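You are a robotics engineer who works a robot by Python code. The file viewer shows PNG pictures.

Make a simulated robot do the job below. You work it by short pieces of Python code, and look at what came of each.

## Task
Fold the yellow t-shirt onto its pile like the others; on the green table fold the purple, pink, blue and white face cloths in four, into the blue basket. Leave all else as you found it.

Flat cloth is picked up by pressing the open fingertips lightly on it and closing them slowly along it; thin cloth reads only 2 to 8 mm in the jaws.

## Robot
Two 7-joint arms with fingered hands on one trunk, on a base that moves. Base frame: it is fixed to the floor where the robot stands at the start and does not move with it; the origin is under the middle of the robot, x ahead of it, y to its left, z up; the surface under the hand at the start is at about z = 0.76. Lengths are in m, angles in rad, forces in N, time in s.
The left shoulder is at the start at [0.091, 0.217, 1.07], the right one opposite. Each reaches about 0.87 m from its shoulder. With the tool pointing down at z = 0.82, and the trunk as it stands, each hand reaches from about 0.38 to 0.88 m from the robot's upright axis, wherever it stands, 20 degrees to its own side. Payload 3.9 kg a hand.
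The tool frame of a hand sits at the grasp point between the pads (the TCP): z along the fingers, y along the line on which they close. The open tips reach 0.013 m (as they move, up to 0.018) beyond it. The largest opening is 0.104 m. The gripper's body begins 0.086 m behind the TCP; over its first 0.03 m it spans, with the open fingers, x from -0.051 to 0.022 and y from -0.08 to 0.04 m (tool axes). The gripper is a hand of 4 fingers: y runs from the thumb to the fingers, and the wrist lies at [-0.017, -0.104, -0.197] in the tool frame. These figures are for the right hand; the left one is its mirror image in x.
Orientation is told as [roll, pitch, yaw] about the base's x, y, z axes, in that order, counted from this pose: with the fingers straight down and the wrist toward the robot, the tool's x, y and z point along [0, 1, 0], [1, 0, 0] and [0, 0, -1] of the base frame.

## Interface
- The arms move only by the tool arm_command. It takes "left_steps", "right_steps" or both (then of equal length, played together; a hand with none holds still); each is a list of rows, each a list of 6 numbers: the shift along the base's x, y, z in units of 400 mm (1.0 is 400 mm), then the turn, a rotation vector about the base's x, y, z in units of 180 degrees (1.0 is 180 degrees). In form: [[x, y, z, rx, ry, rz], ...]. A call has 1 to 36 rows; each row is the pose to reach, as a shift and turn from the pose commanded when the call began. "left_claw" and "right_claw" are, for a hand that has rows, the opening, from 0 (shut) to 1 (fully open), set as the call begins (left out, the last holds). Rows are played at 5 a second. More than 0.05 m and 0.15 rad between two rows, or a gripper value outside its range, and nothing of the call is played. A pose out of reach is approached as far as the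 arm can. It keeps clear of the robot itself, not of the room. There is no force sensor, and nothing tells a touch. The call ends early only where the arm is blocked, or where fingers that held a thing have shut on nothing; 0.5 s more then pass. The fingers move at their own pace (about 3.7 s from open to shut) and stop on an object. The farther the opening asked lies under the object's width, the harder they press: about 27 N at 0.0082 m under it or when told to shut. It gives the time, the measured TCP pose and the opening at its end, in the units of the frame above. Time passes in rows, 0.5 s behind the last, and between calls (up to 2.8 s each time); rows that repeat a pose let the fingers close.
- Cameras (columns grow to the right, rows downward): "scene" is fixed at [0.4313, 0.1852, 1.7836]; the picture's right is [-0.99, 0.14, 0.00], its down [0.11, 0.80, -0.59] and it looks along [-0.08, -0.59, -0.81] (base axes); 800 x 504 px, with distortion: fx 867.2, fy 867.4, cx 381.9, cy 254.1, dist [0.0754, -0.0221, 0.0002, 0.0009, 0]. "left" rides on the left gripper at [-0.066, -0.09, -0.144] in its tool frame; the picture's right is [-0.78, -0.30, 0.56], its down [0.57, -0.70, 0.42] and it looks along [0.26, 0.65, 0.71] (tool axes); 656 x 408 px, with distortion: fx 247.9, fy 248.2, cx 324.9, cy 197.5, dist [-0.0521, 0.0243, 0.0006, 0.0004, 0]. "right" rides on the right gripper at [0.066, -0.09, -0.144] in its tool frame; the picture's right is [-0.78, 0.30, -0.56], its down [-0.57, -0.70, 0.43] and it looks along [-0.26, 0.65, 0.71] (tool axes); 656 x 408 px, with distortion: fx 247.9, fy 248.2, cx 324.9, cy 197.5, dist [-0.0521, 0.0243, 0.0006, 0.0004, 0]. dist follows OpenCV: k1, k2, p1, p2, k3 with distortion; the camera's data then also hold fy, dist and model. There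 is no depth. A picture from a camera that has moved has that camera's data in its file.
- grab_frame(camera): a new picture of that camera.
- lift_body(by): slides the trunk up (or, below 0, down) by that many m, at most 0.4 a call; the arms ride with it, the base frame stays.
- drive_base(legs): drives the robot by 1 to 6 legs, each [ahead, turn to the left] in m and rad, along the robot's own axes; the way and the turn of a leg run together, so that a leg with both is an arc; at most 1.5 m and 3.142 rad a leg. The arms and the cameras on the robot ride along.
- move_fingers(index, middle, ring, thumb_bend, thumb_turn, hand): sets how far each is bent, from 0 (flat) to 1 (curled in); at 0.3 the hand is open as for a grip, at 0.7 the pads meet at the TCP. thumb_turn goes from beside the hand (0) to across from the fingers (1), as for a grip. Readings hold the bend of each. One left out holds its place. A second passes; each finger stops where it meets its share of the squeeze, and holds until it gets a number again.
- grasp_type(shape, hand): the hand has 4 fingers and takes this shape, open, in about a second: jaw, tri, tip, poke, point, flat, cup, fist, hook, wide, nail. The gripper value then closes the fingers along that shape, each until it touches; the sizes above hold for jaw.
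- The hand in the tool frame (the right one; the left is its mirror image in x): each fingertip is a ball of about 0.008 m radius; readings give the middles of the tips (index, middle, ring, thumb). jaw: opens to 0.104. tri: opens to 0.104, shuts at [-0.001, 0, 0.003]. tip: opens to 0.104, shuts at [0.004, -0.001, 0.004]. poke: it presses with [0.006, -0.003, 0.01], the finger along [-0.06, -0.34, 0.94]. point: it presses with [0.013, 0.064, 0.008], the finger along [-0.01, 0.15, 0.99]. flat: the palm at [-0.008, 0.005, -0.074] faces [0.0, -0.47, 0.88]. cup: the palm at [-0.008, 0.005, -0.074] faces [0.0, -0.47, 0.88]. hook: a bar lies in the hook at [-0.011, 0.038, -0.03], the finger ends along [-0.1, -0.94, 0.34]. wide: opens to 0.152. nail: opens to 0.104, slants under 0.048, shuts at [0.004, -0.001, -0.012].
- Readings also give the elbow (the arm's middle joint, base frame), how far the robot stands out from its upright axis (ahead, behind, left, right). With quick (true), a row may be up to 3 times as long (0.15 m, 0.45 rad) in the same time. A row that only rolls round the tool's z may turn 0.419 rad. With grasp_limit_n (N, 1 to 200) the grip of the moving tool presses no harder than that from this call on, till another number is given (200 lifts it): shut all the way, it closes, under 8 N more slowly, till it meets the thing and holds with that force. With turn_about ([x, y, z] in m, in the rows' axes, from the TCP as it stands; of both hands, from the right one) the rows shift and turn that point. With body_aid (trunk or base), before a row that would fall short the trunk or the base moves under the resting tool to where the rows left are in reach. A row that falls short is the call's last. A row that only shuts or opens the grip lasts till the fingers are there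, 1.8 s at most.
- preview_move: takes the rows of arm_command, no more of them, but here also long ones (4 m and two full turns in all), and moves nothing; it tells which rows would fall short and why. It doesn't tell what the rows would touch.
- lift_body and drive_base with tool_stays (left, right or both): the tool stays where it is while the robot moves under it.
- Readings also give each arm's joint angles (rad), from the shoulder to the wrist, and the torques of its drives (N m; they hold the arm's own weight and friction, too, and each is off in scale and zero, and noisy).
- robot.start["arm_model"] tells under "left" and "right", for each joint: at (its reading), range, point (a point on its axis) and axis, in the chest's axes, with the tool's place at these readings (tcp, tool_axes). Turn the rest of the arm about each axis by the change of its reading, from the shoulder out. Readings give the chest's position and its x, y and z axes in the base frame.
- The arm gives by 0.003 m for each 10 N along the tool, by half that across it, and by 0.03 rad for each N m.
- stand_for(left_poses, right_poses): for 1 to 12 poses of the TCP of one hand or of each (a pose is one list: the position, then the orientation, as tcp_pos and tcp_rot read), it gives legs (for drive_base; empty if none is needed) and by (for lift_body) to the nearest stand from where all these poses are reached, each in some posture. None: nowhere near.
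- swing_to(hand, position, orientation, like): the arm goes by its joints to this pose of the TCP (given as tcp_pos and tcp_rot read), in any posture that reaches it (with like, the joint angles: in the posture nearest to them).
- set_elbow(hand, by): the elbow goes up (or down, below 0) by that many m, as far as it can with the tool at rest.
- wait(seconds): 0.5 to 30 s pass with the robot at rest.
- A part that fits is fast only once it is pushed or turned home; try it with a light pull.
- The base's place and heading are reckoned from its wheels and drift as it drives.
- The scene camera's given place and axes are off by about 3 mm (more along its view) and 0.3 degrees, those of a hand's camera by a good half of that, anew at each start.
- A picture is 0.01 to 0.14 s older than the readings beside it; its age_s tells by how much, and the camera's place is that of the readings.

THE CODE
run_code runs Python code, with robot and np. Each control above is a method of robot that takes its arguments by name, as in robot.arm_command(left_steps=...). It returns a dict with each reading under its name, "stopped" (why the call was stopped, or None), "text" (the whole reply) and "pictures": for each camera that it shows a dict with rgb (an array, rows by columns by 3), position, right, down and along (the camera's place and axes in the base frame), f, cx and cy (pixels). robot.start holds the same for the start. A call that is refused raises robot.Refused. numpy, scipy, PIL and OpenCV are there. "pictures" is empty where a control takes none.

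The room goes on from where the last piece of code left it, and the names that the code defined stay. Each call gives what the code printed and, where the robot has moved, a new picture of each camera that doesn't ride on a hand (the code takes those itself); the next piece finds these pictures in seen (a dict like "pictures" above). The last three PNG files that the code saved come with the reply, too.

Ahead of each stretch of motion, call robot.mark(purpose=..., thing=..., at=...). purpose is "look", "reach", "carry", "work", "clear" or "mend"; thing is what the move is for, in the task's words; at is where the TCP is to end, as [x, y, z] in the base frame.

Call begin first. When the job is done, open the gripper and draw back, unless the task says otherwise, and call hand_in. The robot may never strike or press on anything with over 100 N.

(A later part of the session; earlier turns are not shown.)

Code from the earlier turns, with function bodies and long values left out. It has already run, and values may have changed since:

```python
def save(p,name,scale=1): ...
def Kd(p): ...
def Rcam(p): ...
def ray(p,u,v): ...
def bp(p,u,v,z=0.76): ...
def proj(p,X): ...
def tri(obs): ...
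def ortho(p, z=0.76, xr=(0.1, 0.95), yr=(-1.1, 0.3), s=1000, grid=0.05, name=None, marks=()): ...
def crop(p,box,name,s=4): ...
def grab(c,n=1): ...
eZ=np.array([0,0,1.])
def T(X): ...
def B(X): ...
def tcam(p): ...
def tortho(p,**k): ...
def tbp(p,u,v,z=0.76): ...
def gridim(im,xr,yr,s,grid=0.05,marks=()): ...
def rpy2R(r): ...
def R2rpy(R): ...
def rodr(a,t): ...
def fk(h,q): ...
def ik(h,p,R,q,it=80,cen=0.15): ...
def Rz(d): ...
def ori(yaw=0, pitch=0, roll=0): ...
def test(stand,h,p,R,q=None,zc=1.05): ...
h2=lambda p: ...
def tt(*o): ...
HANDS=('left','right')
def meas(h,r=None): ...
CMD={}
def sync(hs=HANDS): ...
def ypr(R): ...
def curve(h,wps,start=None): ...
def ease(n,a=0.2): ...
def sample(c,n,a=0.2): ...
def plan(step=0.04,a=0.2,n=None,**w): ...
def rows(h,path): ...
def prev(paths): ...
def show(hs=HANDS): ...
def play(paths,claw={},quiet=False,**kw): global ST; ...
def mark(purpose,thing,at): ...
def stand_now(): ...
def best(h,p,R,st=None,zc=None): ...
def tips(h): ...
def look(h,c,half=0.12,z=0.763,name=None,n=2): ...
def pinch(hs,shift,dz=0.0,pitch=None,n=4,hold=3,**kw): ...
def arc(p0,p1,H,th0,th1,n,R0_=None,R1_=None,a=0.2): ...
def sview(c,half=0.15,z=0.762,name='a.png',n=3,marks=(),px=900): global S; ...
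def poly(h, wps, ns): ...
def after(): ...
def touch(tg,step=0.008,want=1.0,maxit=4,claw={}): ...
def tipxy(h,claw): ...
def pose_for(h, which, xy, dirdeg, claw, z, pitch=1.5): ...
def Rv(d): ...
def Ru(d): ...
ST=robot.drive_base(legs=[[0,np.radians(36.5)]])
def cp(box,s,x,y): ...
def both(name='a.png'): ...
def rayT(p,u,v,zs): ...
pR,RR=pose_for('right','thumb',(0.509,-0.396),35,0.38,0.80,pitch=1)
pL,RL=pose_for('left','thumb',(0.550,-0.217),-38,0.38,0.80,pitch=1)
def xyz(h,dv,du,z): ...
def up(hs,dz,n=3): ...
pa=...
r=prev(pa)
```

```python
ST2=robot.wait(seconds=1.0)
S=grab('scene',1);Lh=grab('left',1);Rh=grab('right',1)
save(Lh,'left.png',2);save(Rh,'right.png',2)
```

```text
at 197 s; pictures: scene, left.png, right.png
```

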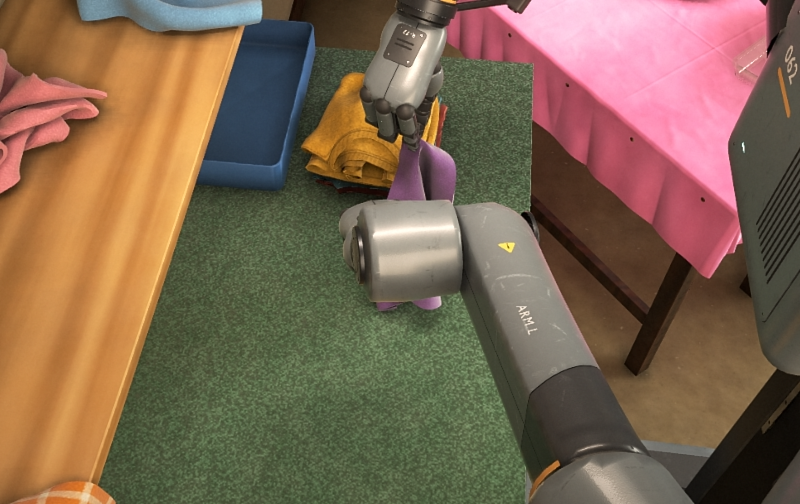

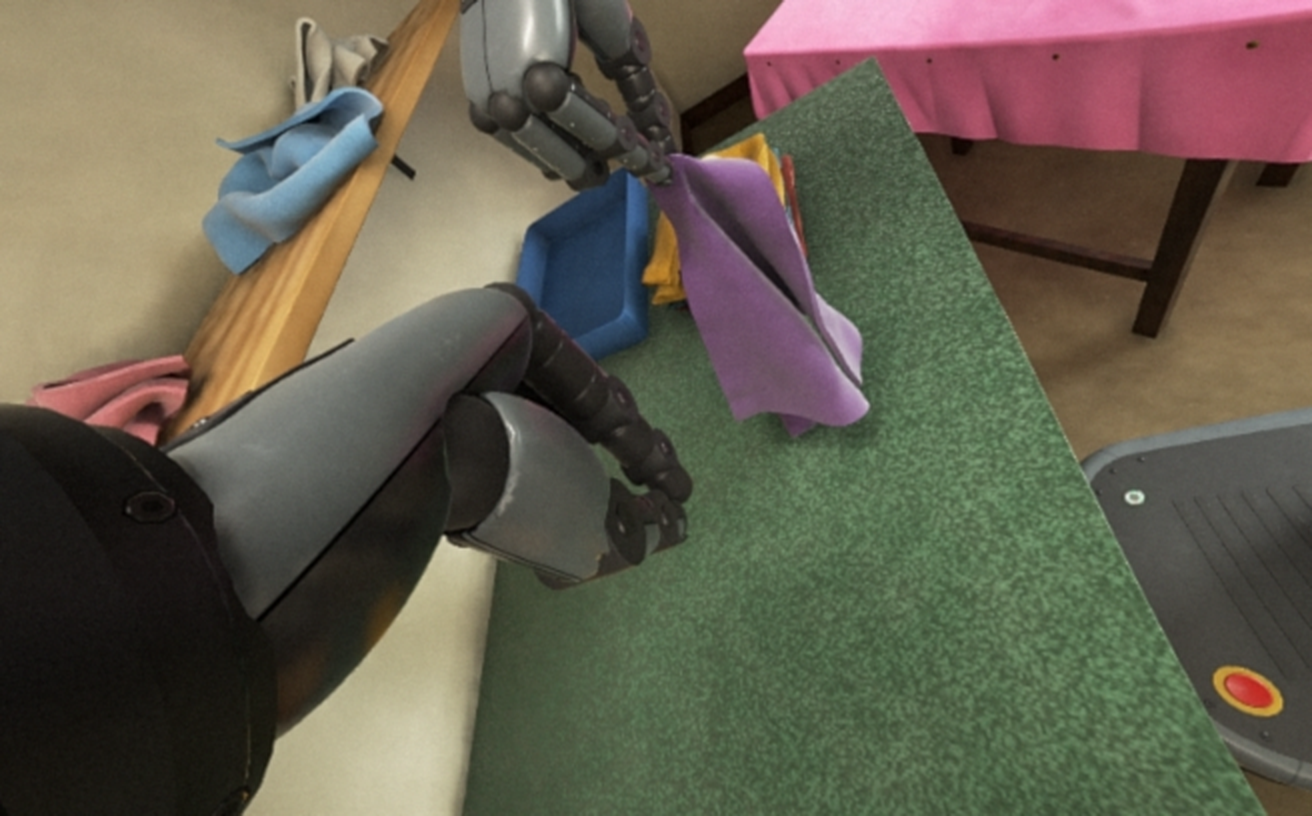

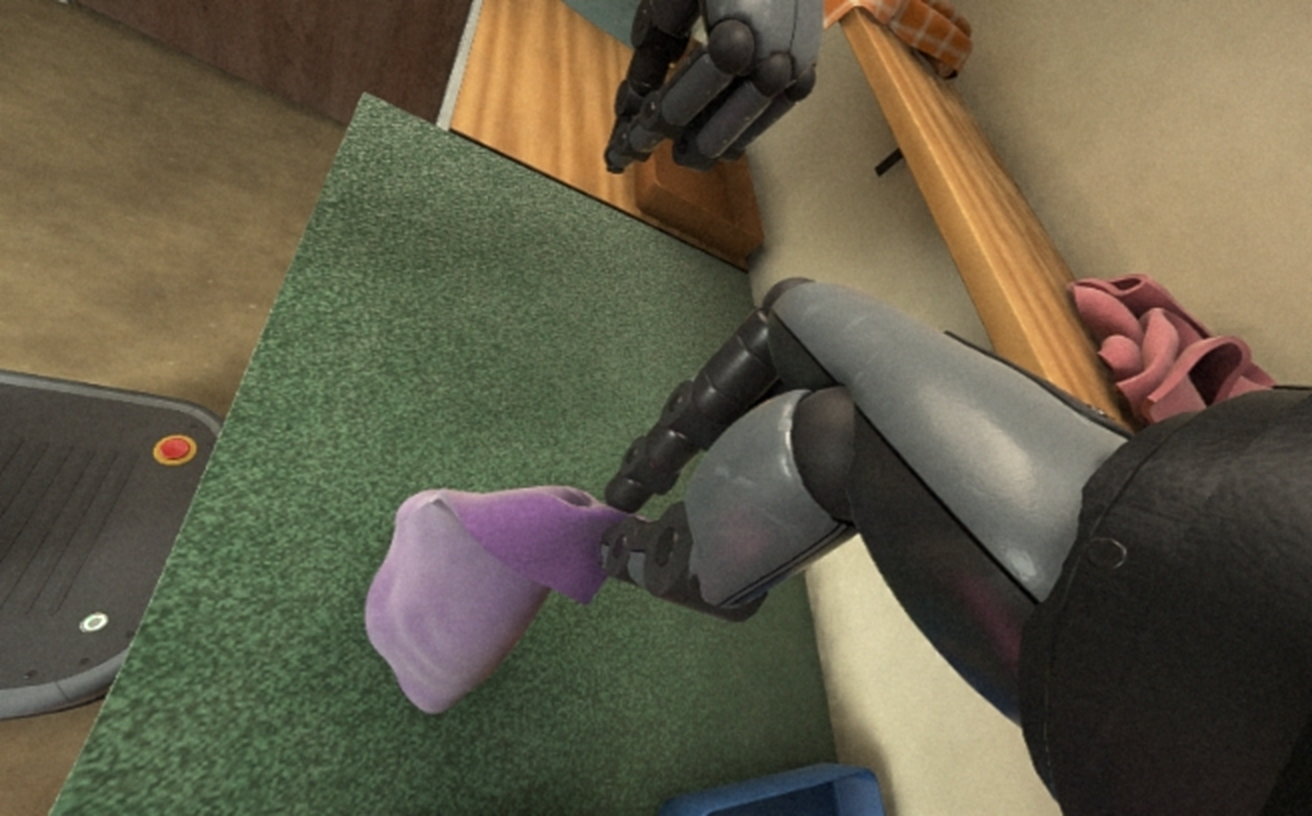

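```python
o=T(Lh['position']);pp=tips('right')[[0,3]].mean(0);print('cam',o,'pinch',pp)
for n,px in dict(C2=(738,419),e2=(770,412),low=(795,437),fold=(865,412),mid=(700,325)).items():
    r=T(ray(Lh,*h2(px)))
    print(n,[ (tuple((o+r*(z-o[2])/r[2]).round(3).tolist()),round(float(np.linalg.norm(o+r*(z-o[2])/r[2]-pp)),3)) for z in (0.90,0.86,0.83,0.80,0.76)])
crop(Lh,(300,60,460,240),'a.png',5);crop(Rh,(160,220,360,380),'b.png',5);crop(S,(330,120,480,330),'c.png',4)
```

```text
cam [ 0.3273 -0.1374  1.2145] pinch [ 0.413  -0.4086  1.0635]
C2 [((0.455, -0.317, 0.9), 0.192), ((0.471, -0.34, 0.86), 0.222), ((0.483, -0.357, 0.83), 0.249), ((0.495, -0.374, 0.8), 0.278), ((0.511, -0.397, 0.76), 0.319)]
e2 [((0.429, -0.315, 0.9), 0.189), ((0.442, -0.337, 0.86), 0.217), ((0.451, -0.354, 0.83), 0.243), ((0.461, -0.371, 0.8), 0.27), ((0.474, -0.394, 0.76), 0.31)]
low [((0.414, -0.29, 0.9), 0.202), ((0.425, -0.31, 0.86), 0.227), ((0.433, -0.324, 0.83), 0.249), ((0.441, -0.339, 0.8), 0.274), ((0.452, -0.358, 0.76), 0.31)]
fold [((0.365, -0.295, 0.9), 0.205), ((0.37, -0.315, 0.86), 0.228), ((0.374, -0.33, 0.83), 0.25), ((0.377, -0.345, 0.8), 0.273), ((0.382, -0.365, 0.76), 0.308)]
mid [((0.48, -0.42, 0.9), 0.177), ((0.5, -0.456, 0.86), 0.226), ((0.514, -0.483, 0.83), 0.265), ((0.529, -0.51, 0.8), 0.305), ((0.549, -0.546, 0.76), 0.36)]
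at 197 s; pictures: a.png, b.png, c.png
```

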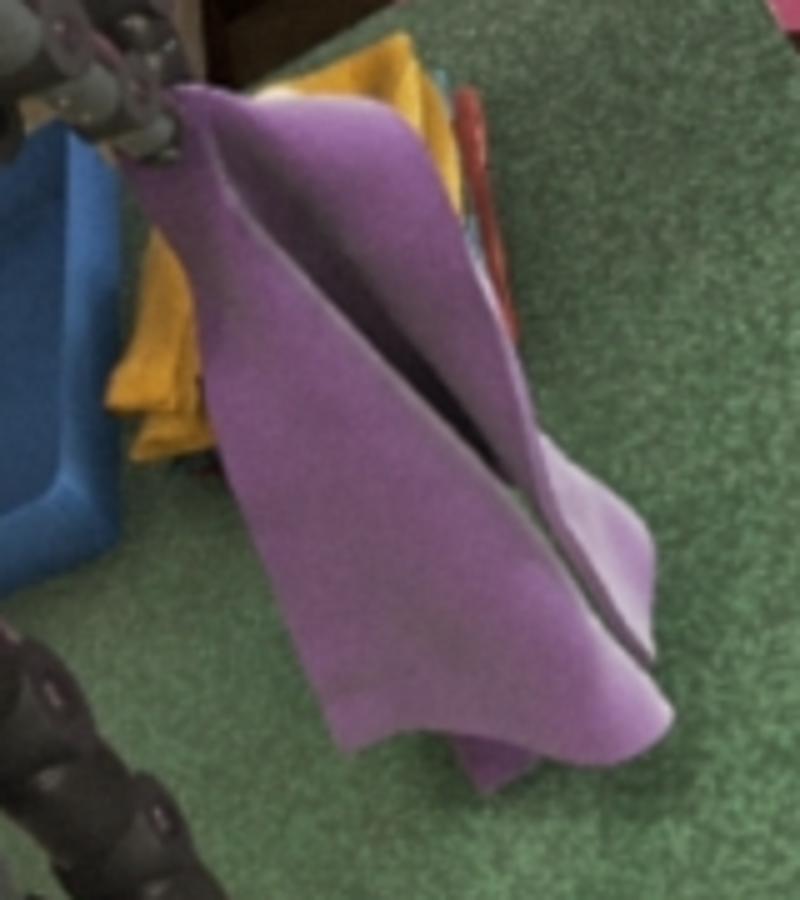

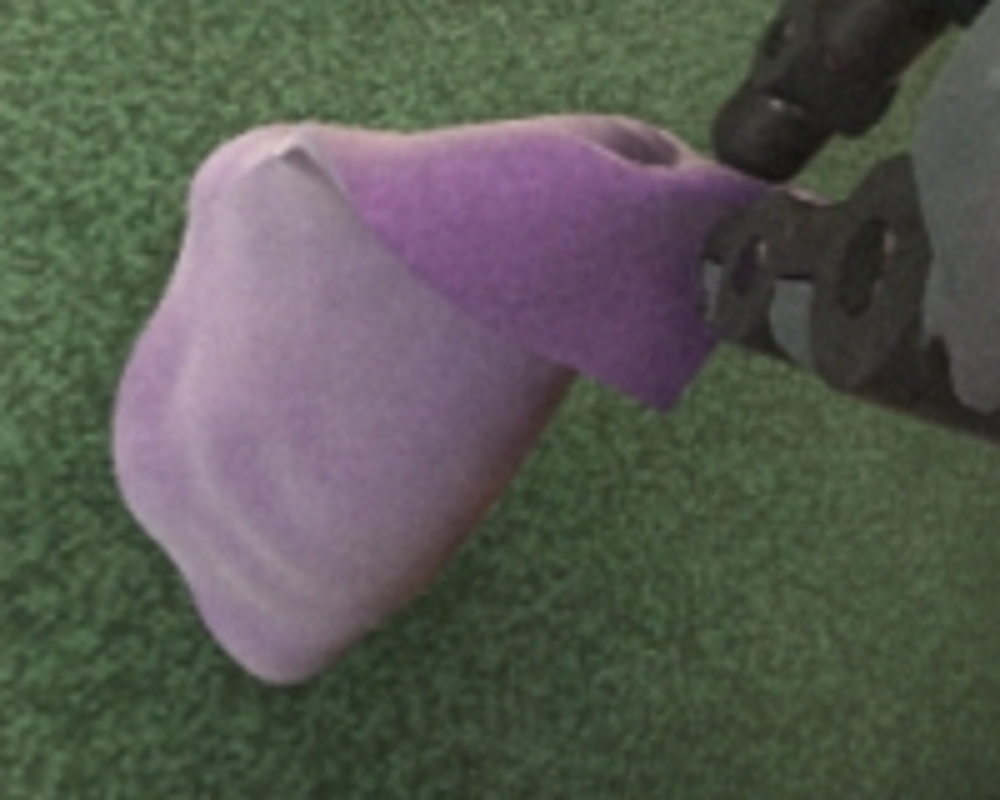

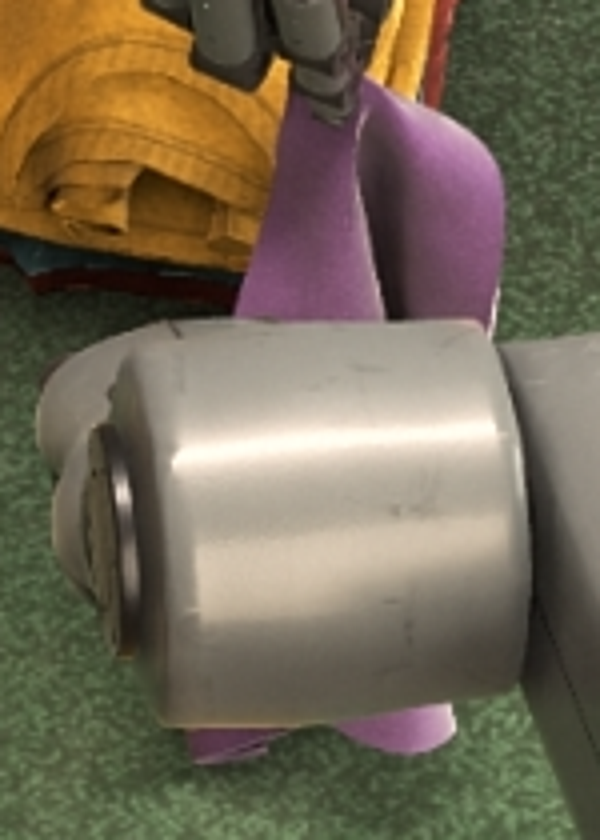

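```python
import inspect
show()
pl=grab('left'); pr=grab('right'); ps=grab('scene')
save(pl,'left.png',2); save(pr,'right.png',2); save(ps,'scene.png',2)
```

```text
left p [ 0.42   -0.1988  1.0702] err [0. 0. 0.] ypr [-69.8  -0.   -0.2] gap 0.0 bend [0.7, 0.93, 0.95, 0.7, 1.0] 
    q [ 1.55  1.37 -1.56  2.36  1.58 -0.64  0.11] tau [ 9.9  2.4  6.1 -0.7 -1.   0.8  0. ] elb [0.22 0.2  1.36]
right p [ 0.4208 -0.3991  1.0662] err [0. 0. 0.] ypr [64.8 -0.   0.1] gap 0.001 bend [0.72, 1.0, 1.0, 0.61, 1.0] 
    q [ 1.42  1.64 -1.48  2.4   1.76 -0.66 -0.16] tau [12.2  2.5  9.7 -1.9 -0.5  0.8 -0.1] elb [ 0.15 -0.74  1.36]
t 192.2 chest z 1.2704 stopped stopped in row 15 (left hand): the held thing left the tool; the commanded pose is now the measured one
at 199 s; pictures: left.png, right.png, scene.png
```

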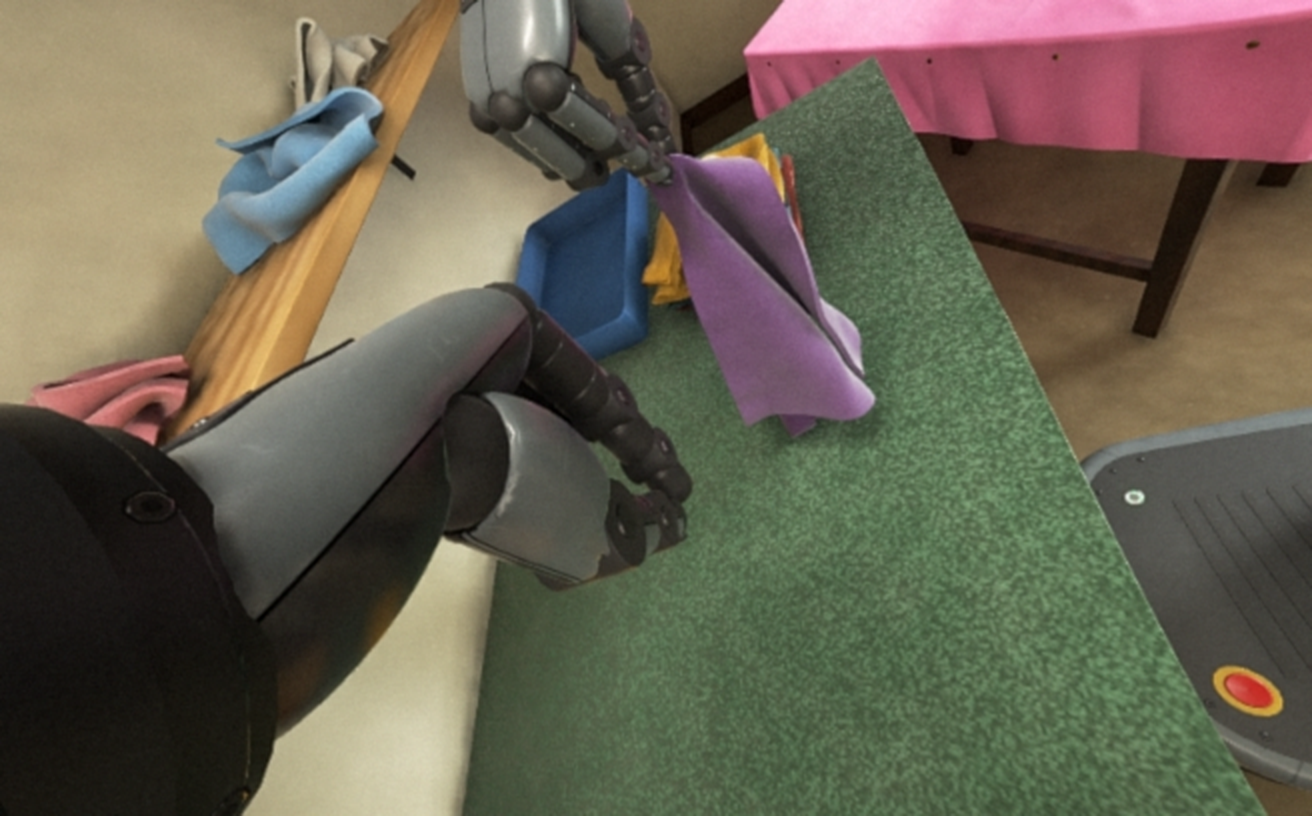

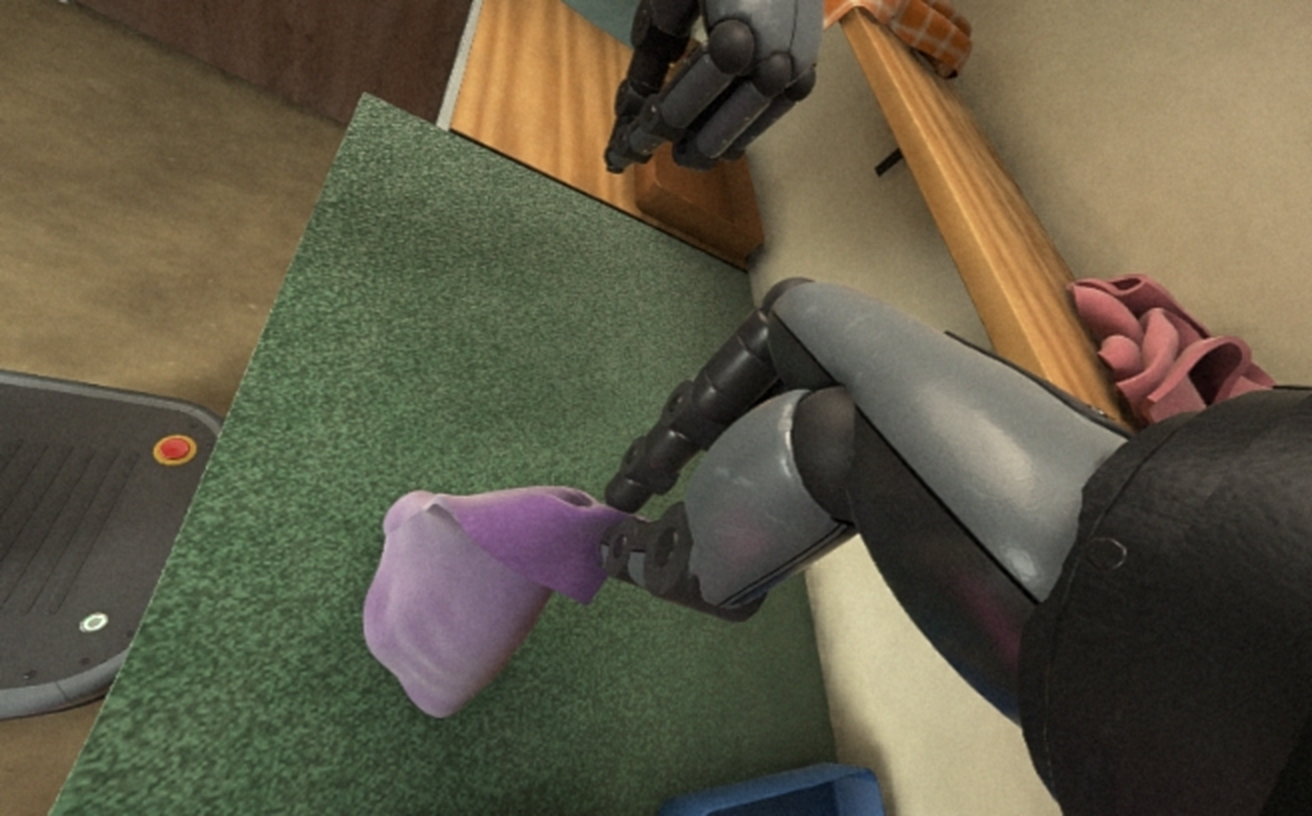

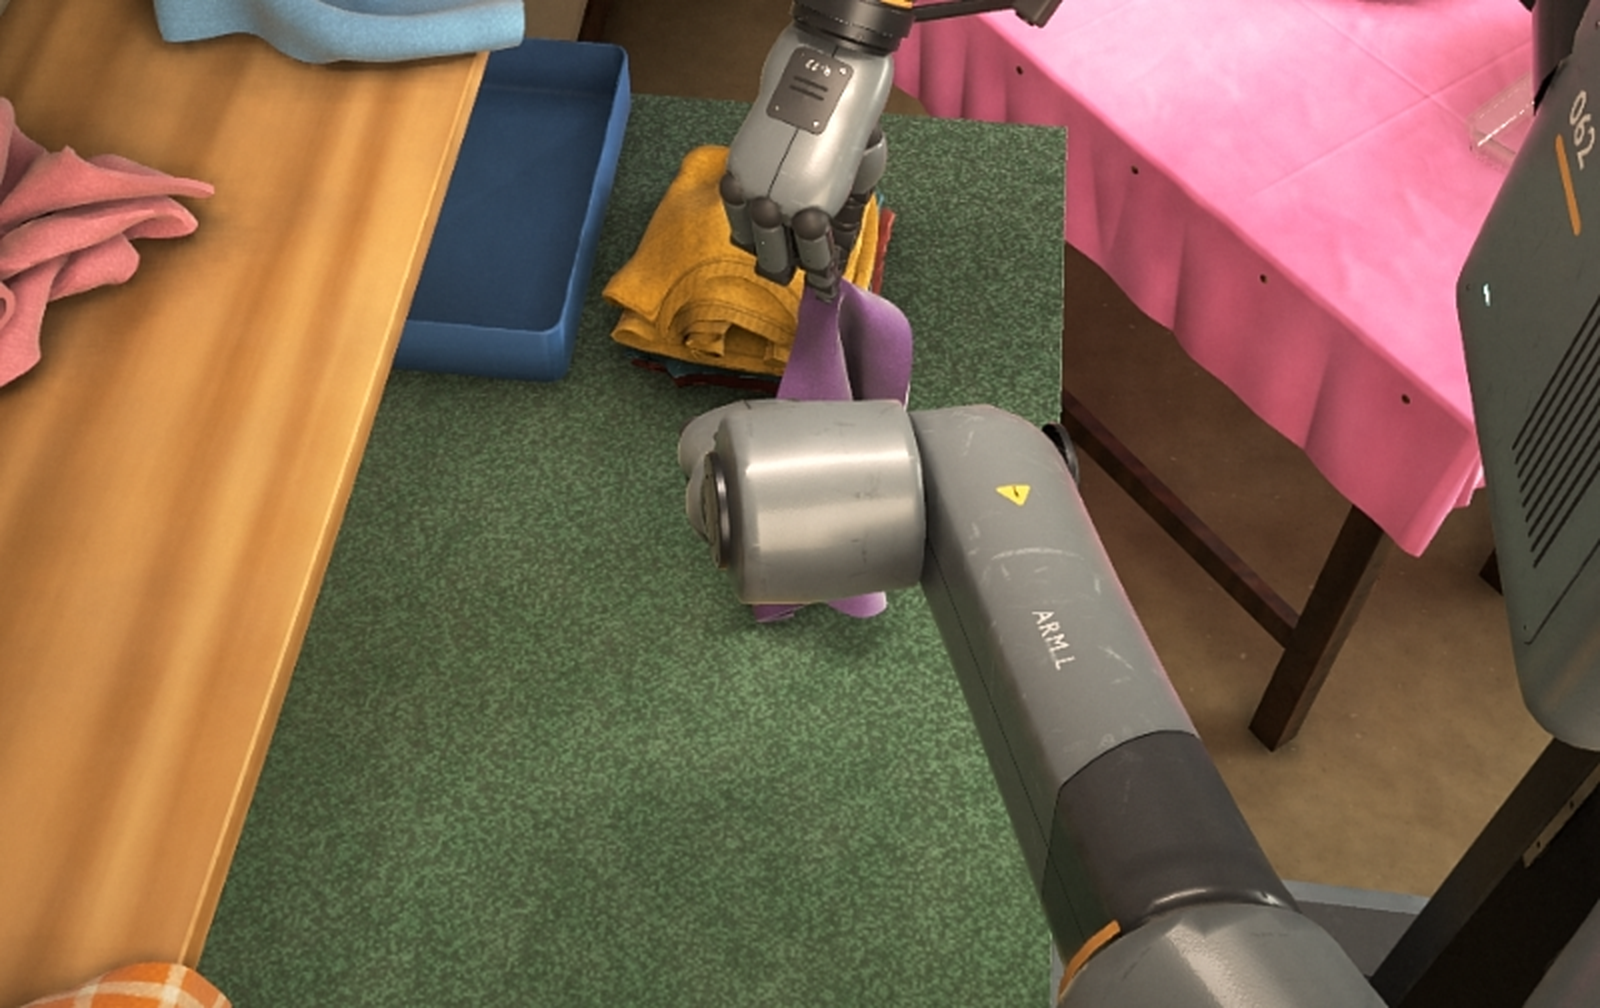

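```python
pl=grab('left',3); pr=grab('right',3); ps=grab('scene',3)
bl=(350,170,460,230); crop(pl,bl,'left.png',10)
bs=(360,280,470,330); crop(ps,bs,'scene.png',10)
br=(170,230,330,370); crop(pr,br,'right.png',6)
print(tt((pl,*h2((748,425))),(ps,*h2((757,620)))))
print(tt((pl,*h2((795,437))),(ps,*h2((757,620)))))
print(tt((pl,*h2((748,425))),(pr,*h2((588,603)))))
print(tbp(pl,*h2((795,437)),0.762), tbp(ps,*h2((757,620)),0.762))
for yaw in (-40,-55,-70,-85):
    for roll in (-20,-35,-50):
        for pitch in (0,15):
            print(yaw,roll,pitch,best('left',np.array([0.465,-0.36,0.845]),ori(yaw,pitch,roll))[:2])
print(robot.start['arm_model']['left'])
```

```text
(array([ 0.4442, -0.2987,  0.8907]), array([0.0144, 0.0144]))
(array([ 0.4473, -0.349 ,  0.7828]), array([0.002, 0.002]))
(array([ 0.5272, -0.3964,  0.7616]), array([0.0263, 0.0263]))
[ 0.4516 -0.3572  0.762 ] [ 0.45   -0.3642  0.762 ]
-40 -20 0 (np.float64(0.85), array([ 0.64,  0.44, -1.11,  1.63,  0.72, -0.79,  0.61]))
-40 -20 15 (np.float64(0.84), array([ 0.45,  0.45, -1.05,  1.68,  0.51, -0.53,  0.54]))
-40 -35 0 (np.float64(0.85), array([ 0.62,  0.45, -1.01,  1.55,  1.13, -0.71,  0.36]))
-40 -35 15 (np.float64(0.88), array([ 0.5 ,  0.48, -0.98,  1.6 ,  1.17, -0.47,  0.12]))
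-40 -50 0 (np.float64(0.73), array([ 0.53,  0.33, -0.78,  1.38,  1.45, -0.83,  0.04]))
-40 -50 15 (np.float64(0.66), array([ 0.39,  0.26, -0.62,  1.38,  1.55, -0.81, -0.35]))
-55 -20 0 (np.float64(0.83), array([ 0.73,  0.43, -1.09,  1.54,  1.09, -0.81,  0.17]))
-55 -20 15 (np.float64(0.88), array([ 0.58,  0.48, -1.03,  1.61,  1.1 , -0.58, -0.03]))
-55 -35 0 (np.float64(0.75), array([ 0.7 ,  0.35, -0.92,  1.35,  1.42, -0.92, -0.08]))
-55 -35 15 (np.float64(0.72), array([ 0.52,  0.32, -0.75,  1.4 ,  1.48, -0.85, -0.41]))
-55 -50 0 (np.float64(0.61), array([ 0.69,  0.21, -0.72,  1.08,  1.62, -1.1 , -0.28]))
-55 -50 15 (np.float64(0.57), array([ 0.59,  0.17, -0.56,  1.07,  1.69, -1.11, -0.6 ]))
-70 -20 0 (np.float64(0.76), array([ 0.81,  0.36, -1.04,  1.38,  1.36, -0.95, -0.24]))
-70 -20 15 (np.float64(0.76), array([ 0.62,  0.36, -0.87,  1.43,  1.43, -0.86, -0.54]))
-70 -35 0 (np.float64(0.63), array([ 0.83,  0.23, -0.88,  1.08,  1.59, -1.13, -0.43]))
-70 -35 15 (np.float64(0.61), array([ 0.68,  0.21, -0.7 ,  1.1 ,  1.65, -1.12, -0.71]))
-70 -50 0 (np.float64(0.34), array([ 1.  , -0.03, -0.59,  0.43,  1.66, -1.38, -0.68]))
-70 -50 15 (np.float64(0.27), array([ 0.93, -0.05, -0.33,  0.41,  1.6 , -1.43, -0.94]))
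-85 -20 0 (np.float64(0.66), array([ 0.9 ,  0.26, -1.01,  1.17,  1.54, -1.12, -0.6 ]))
-85 -20 15 (np.float64(0.65), array([ 0.74,  0.25, -0.81,  1.18,  1.61, -1.11, -0.86]))
-85 -35 0 (np.float64(0.41), array([ 1.03,  0.02, -0.85,  0.61,  1.7 , -1.35, -0.8 ]))
-85 -35 15 (np.float64(0.41), array([ 0.96,  0.01, -0.64,  0.56,  1.73, -1.39, -1.05]))
-85 -50 0 (np.float64(-0.53), array([ 1.07, -0.09, -0.59,  0.35,  1.59, -1.53, -0.81]))
-85 -50 15 (np.float64(-0.66), array([ 0.95, -0.05, -0.42,  0.46,  1.58, -1.6 , -0.97]))
{'at': [1.52489, 0.51348, -1.09101, 1.7558, 0.97232, -1.69576, 1.45473], 'range': [[-1.15192, 2.96706], [-0.40143, 2.56563], [-2.56563, 2.56563], [0.03491, 2.51327], [-2.86234, 2.86234], [-2.00713, 2.00713], [-3.00197, 3.00197]], 'point': [[0.0699, 0.1537, 0.0001], [0.0904, 0.2174, 0.0188], [0.1751, 0.2361, 0.0205], [0.3789, 0.2511, 0.0298], [0.4114, 0.1447, 0.0498], [0.4662, -0.076, 0.1259], [0.4993, -0.0757, 0.082]], 'axis': [[0.0, -0.9554, -0.2954], [0.0458, -0.295, 0.9544], [-0.9763, -0.2156, -0.0198], [0.0571, -0.168, -0.9841], [-0.0257, 0.9852, -0.1697], [-0.7924, -0.1235, -0.5973], [-0.6015, -0.0046, 0.7989]], 'slides': [False, False, False, False, False, False, False], 'tcp': [0.5707, -0.092, -0.0707], 'tool_axes': [[-0.009, 1.0, -0.001], [1.0, 0.009, -0.0004], [-0.0004, -0.001, -1.0]]}
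at 199 s; pictures: left.png, scene.png, right.png
```

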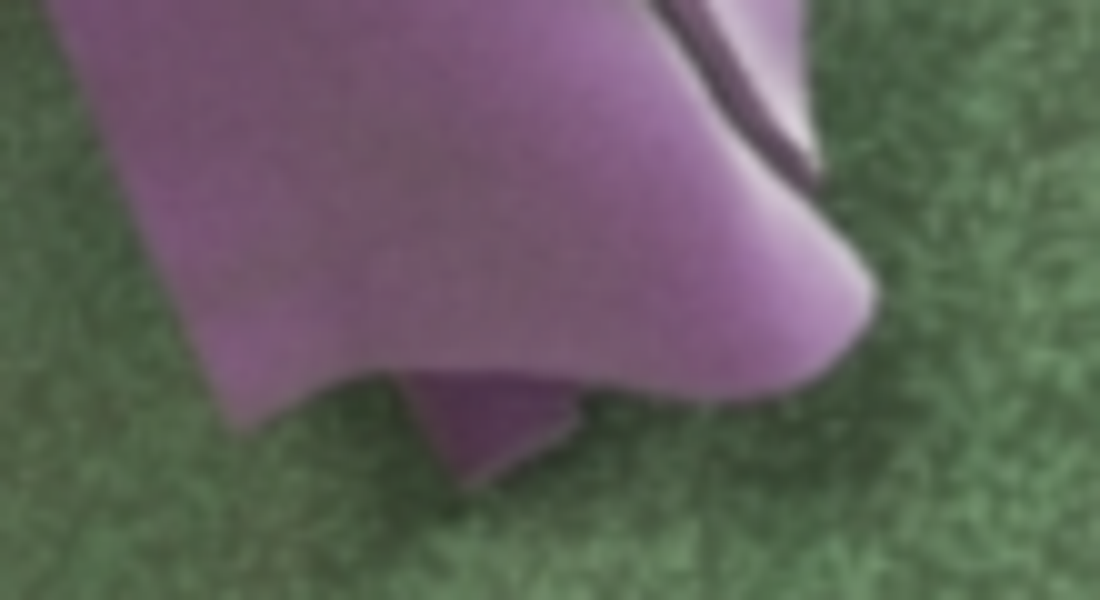

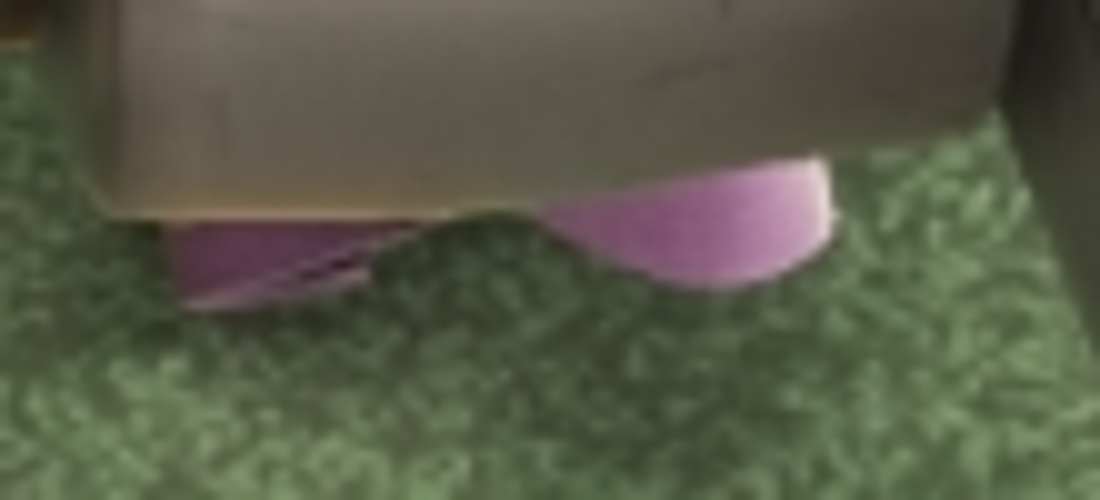

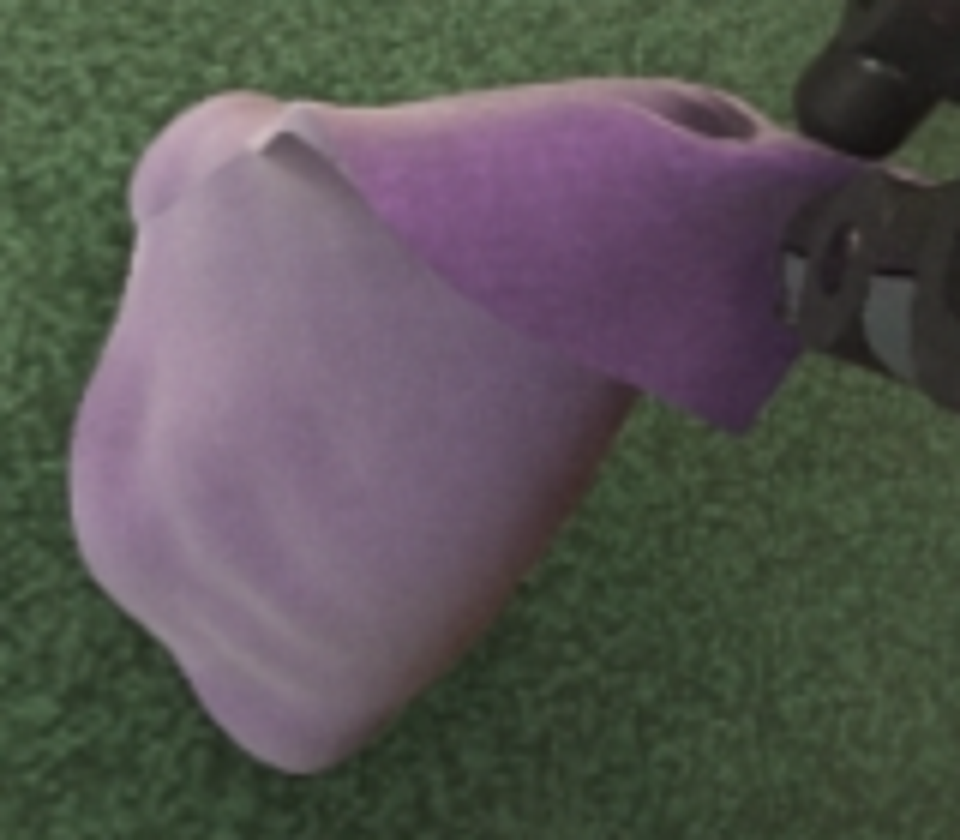

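```python
Rg=ori(-55,5,-28)
pre=np.array([0.522,-0.312,0.862])
path=plan(step=0.04,left=[(np.array([0.46,-0.235,0.94]),ori(-62,2,-14)),(pre,Rg)])
r=prev(path)
if 'every row' in r['text']:
    mark('mend','purple face cloth',pre)
    play(path,claw={'left':0.55})
    pl2=grab('left',3); ps2=grab('scene',3); pr2=grab('right',3)
    save(pl2,'left.png',2); save(ps2,'scene.png',2); save(pr2,'right.png',2); print(tips('left'))
```

```text
preview 9 rows: every row is in reach
left fingertips at the last pose, as now bent (base frame): [[0.421, -0.438, 0.862], [0.457, -0.414, 0.903], [0.475, -0.405, 0.9], [0.425, -0.426, 0.859]]
left p [ 0.5214 -0.3122  0.8619] err [-0.6 -0.2 -0.1] ypr [-55.    5.2 -28.1] gap 0.0583 bend [0.49, 0.93, 0.95, 0.47, 1.0] 
    q [ 1.08  0.59 -1.37  1.32  2.02 -0.58 -0.34] tau [12.6  2.6  6.   1.1 -0.3  0.6  0.1] elb [0.31 0.06 1.17]
t 201.5 chest z 1.2706 stopped None
[[ 0.5324 -0.3472  0.8658]
 [ 0.5434 -0.2897  0.8967]
 [ 0.5583 -0.2738  0.8944]
 [ 0.4989 -0.2823  0.8553]]
at 202 s; pictures: scene, left.png, scene.png, right.png
```

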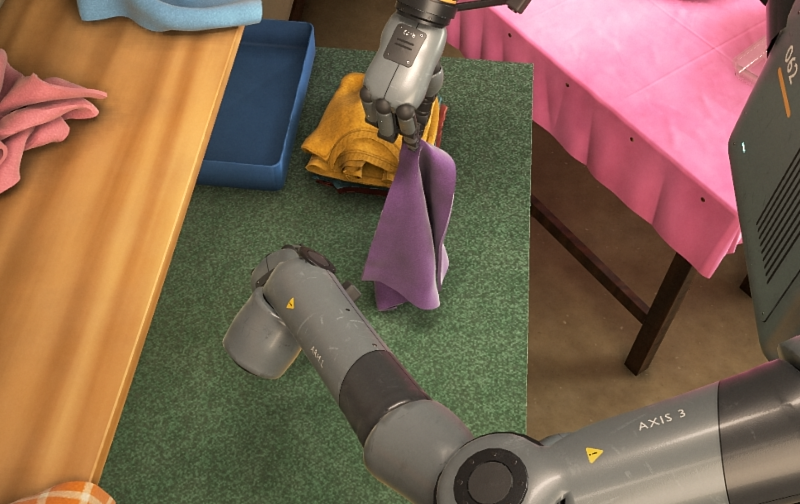

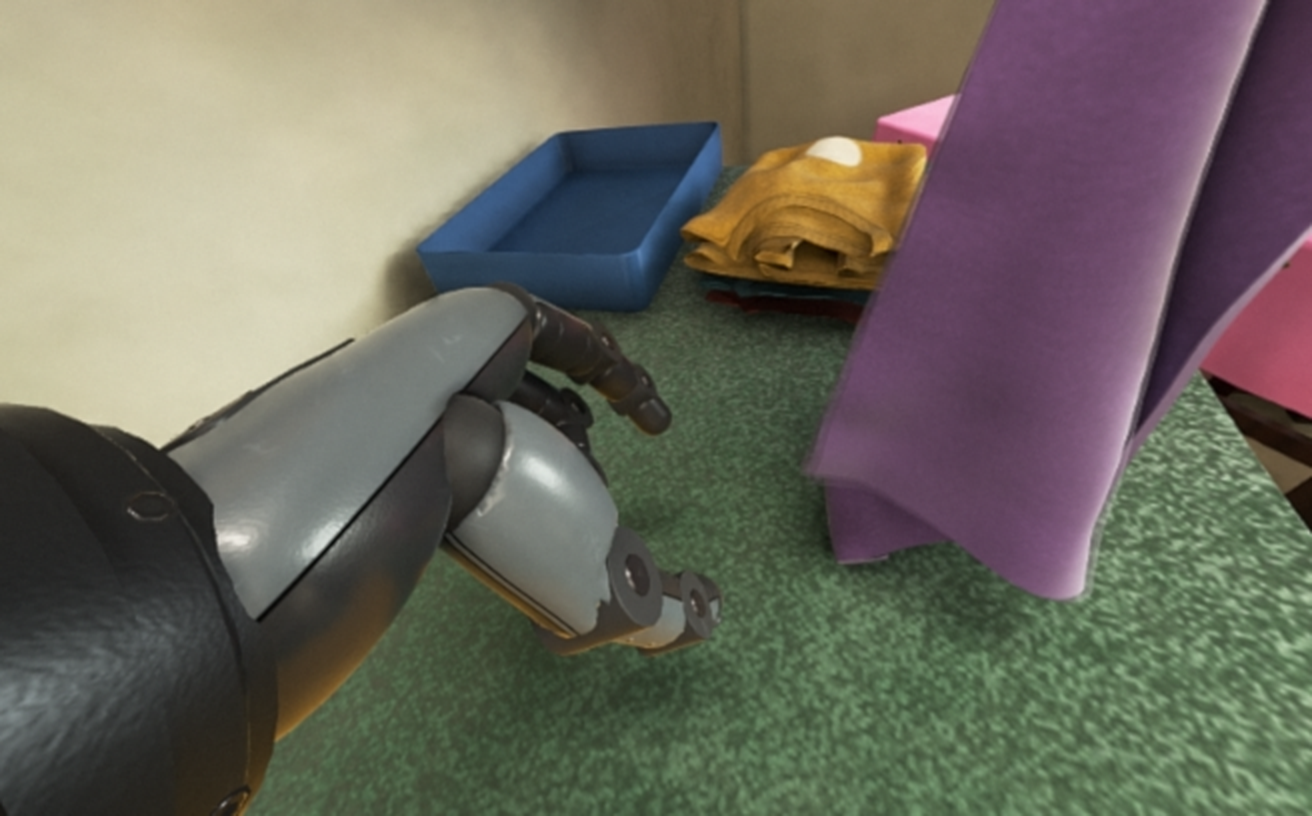

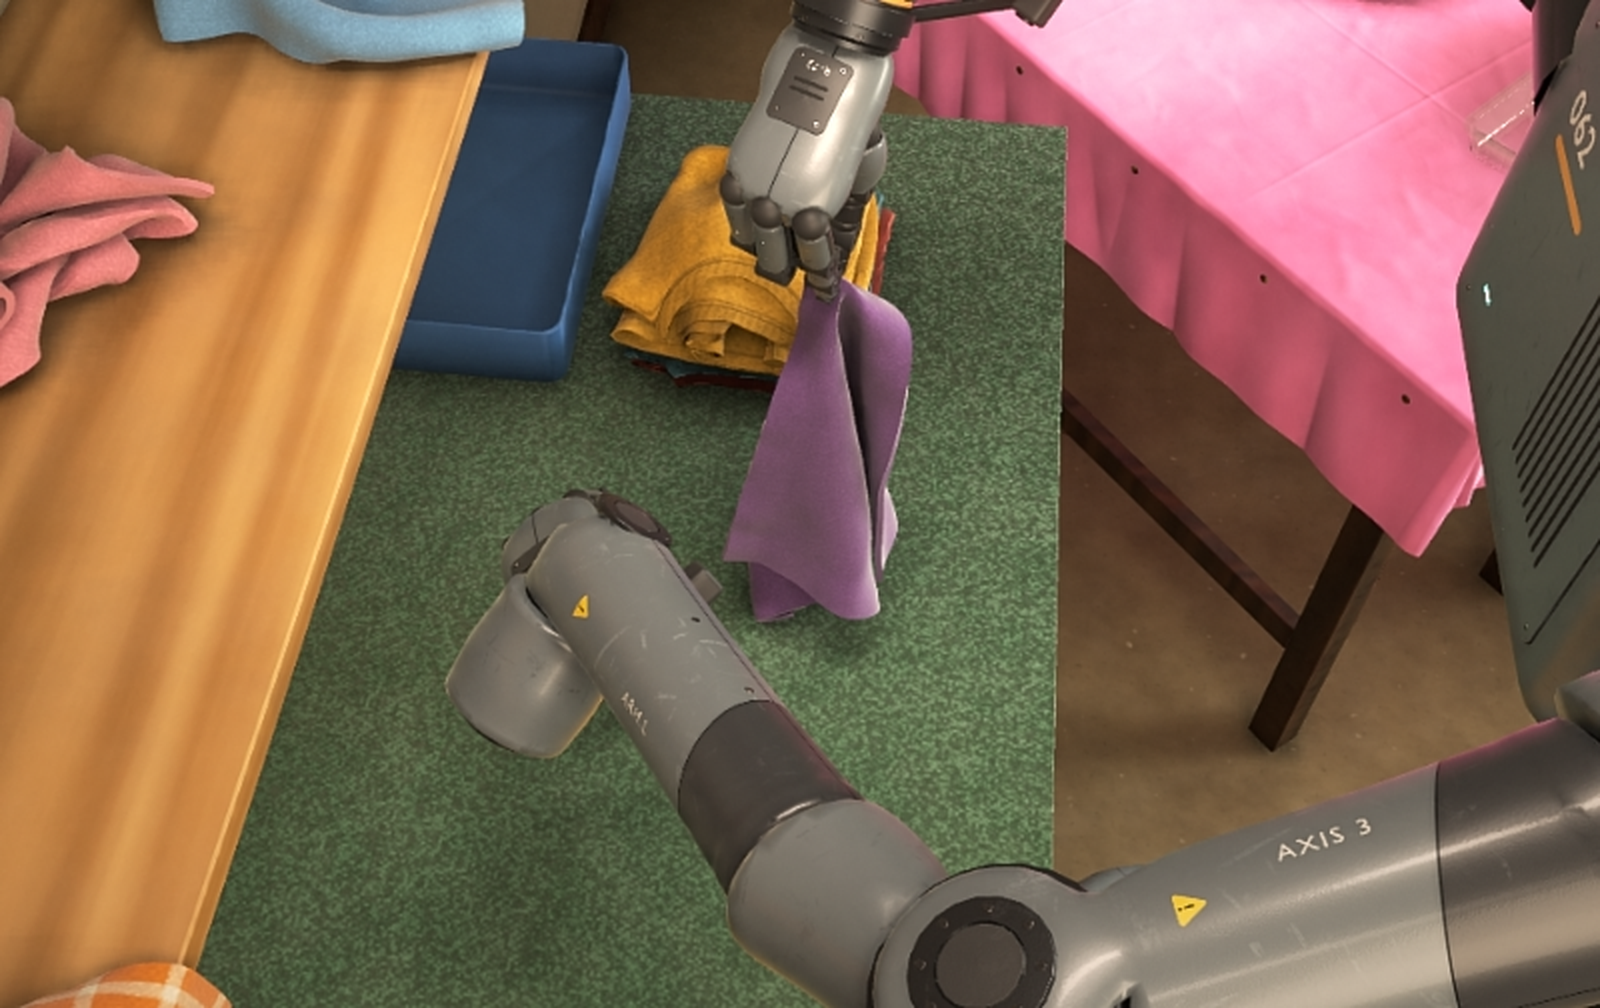

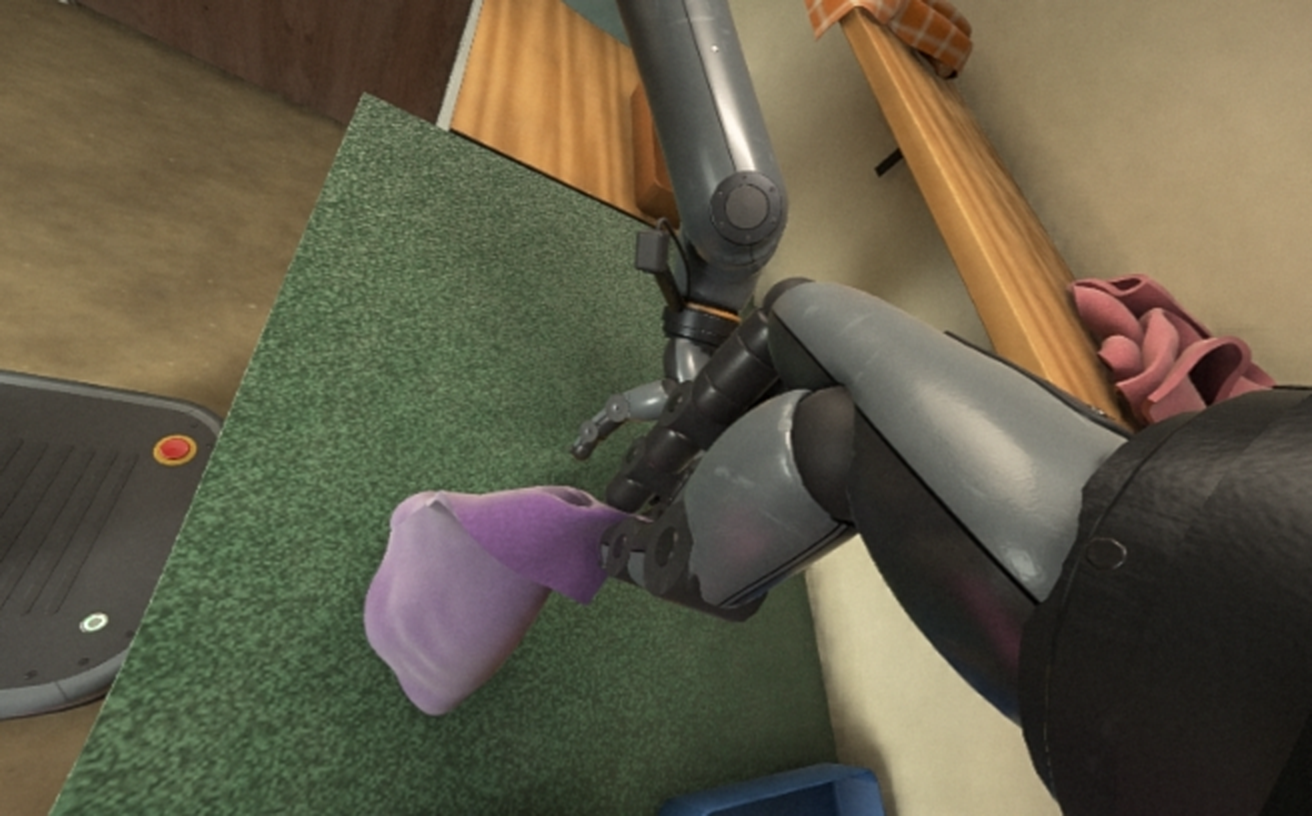

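```python
pl2=grab('left',1); ps2=grab('scene',1)
bl=(380,200,560,310); crop(pl2,bl,'left.png',6)
bs=(350,260,450,320); crop(ps2,bs,'scene.png',10)
print(tt((pl2,*h2((808,470))),(ps2,*h2((724,560)))))
print(tt((pl2,*h2((808,470))),(pl,*h2((748,425)))))
print(tt((pl2,*h2((1060,599))),(ps2,*h2((862,618)))))
print(tt((pl2,*h2((870,482))),(ps2,*h2((762,563)))))
print(tt((pl2,*h2((840,562))),(ps2,*h2((757,621)))))
print(T(pl2['position']))
```

```text
(array([ 0.4724, -0.3744,  0.8128]), array([0.0028, 0.0028]))
(array([ 0.4694, -0.3422,  0.8466]), array([0.0033, 0.0033]))
(array([ 0.3777, -0.3327,  0.8182]), array([0.0043, 0.0043]))
(array([ 0.4458, -0.3636,  0.8273]), array([0.0036, 0.0036]))
(array([ 0.4498, -0.3461,  0.7839]), array([0.0033, 0.0033]))
[ 0.4691 -0.2221  1.0115]
at 202 s; pictures: left.png, scene.png
```

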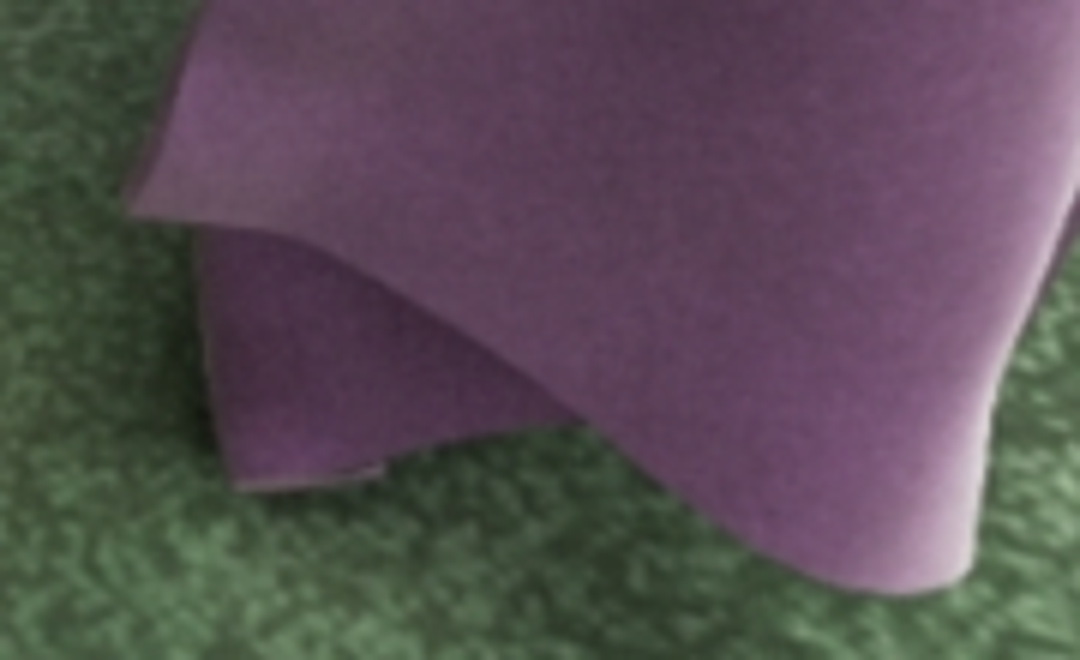

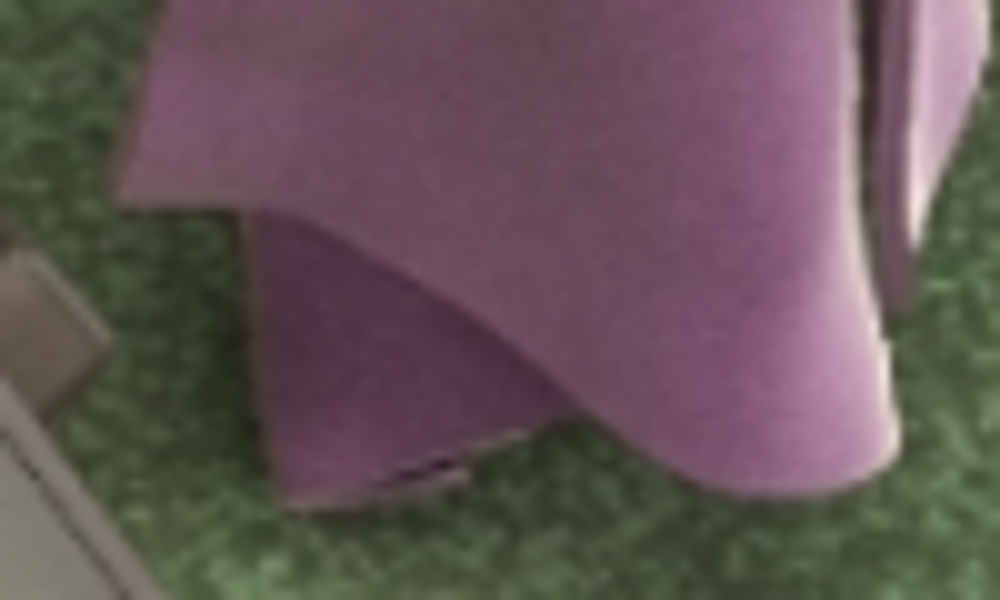

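```python
print(tt((pl2,*h2((808,470))),(pl,*h2((748,425))),(ps2,*h2((724,560)))))
print(tt((pl,*h2((748,425))),(ps2,*h2((724,560)))))
g1=np.array([0.459,-0.345,0.862])
mark('reach','purple face cloth',g1)
play(plan(step=0.02,left=[(g1,Rg)]),claw={'left':0.66})
pl3=grab('left',1); ps3=grab('scene',1); save(pl3,'left.png',2); save(ps3,'scene.png',2); print(tips('left'))
```

```text
(array([ 0.4692, -0.3437,  0.8503]), array([0.0016, 0.0064, 0.0066]))
(array([ 0.4664, -0.3387,  0.8589]), array([0.0063, 0.0063]))
left p [ 0.4589 -0.345   0.8622] err [-0.1 -0.   0.2] ypr [-55.    5.2 -28. ] gap 0.0667 bend [0.44, 0.93, 0.95, 0.45, 0.99] 
    q [ 1.18  0.65 -1.61  1.6   1.84 -0.31 -0.  ] tau [11.9  3.   6.4  0.4 -0.6  0.8 -0. ] elb [0.31 0.07 1.2 ]
t 203.5 chest z 1.2704 stopped None
[[ 0.4728 -0.3844  0.8674]
 [ 0.4809 -0.3226  0.897 ]
 [ 0.4957 -0.3067  0.8948]
 [ 0.4344 -0.3118  0.8563]]
at 204 s; pictures: scene, left.png, scene.png
```

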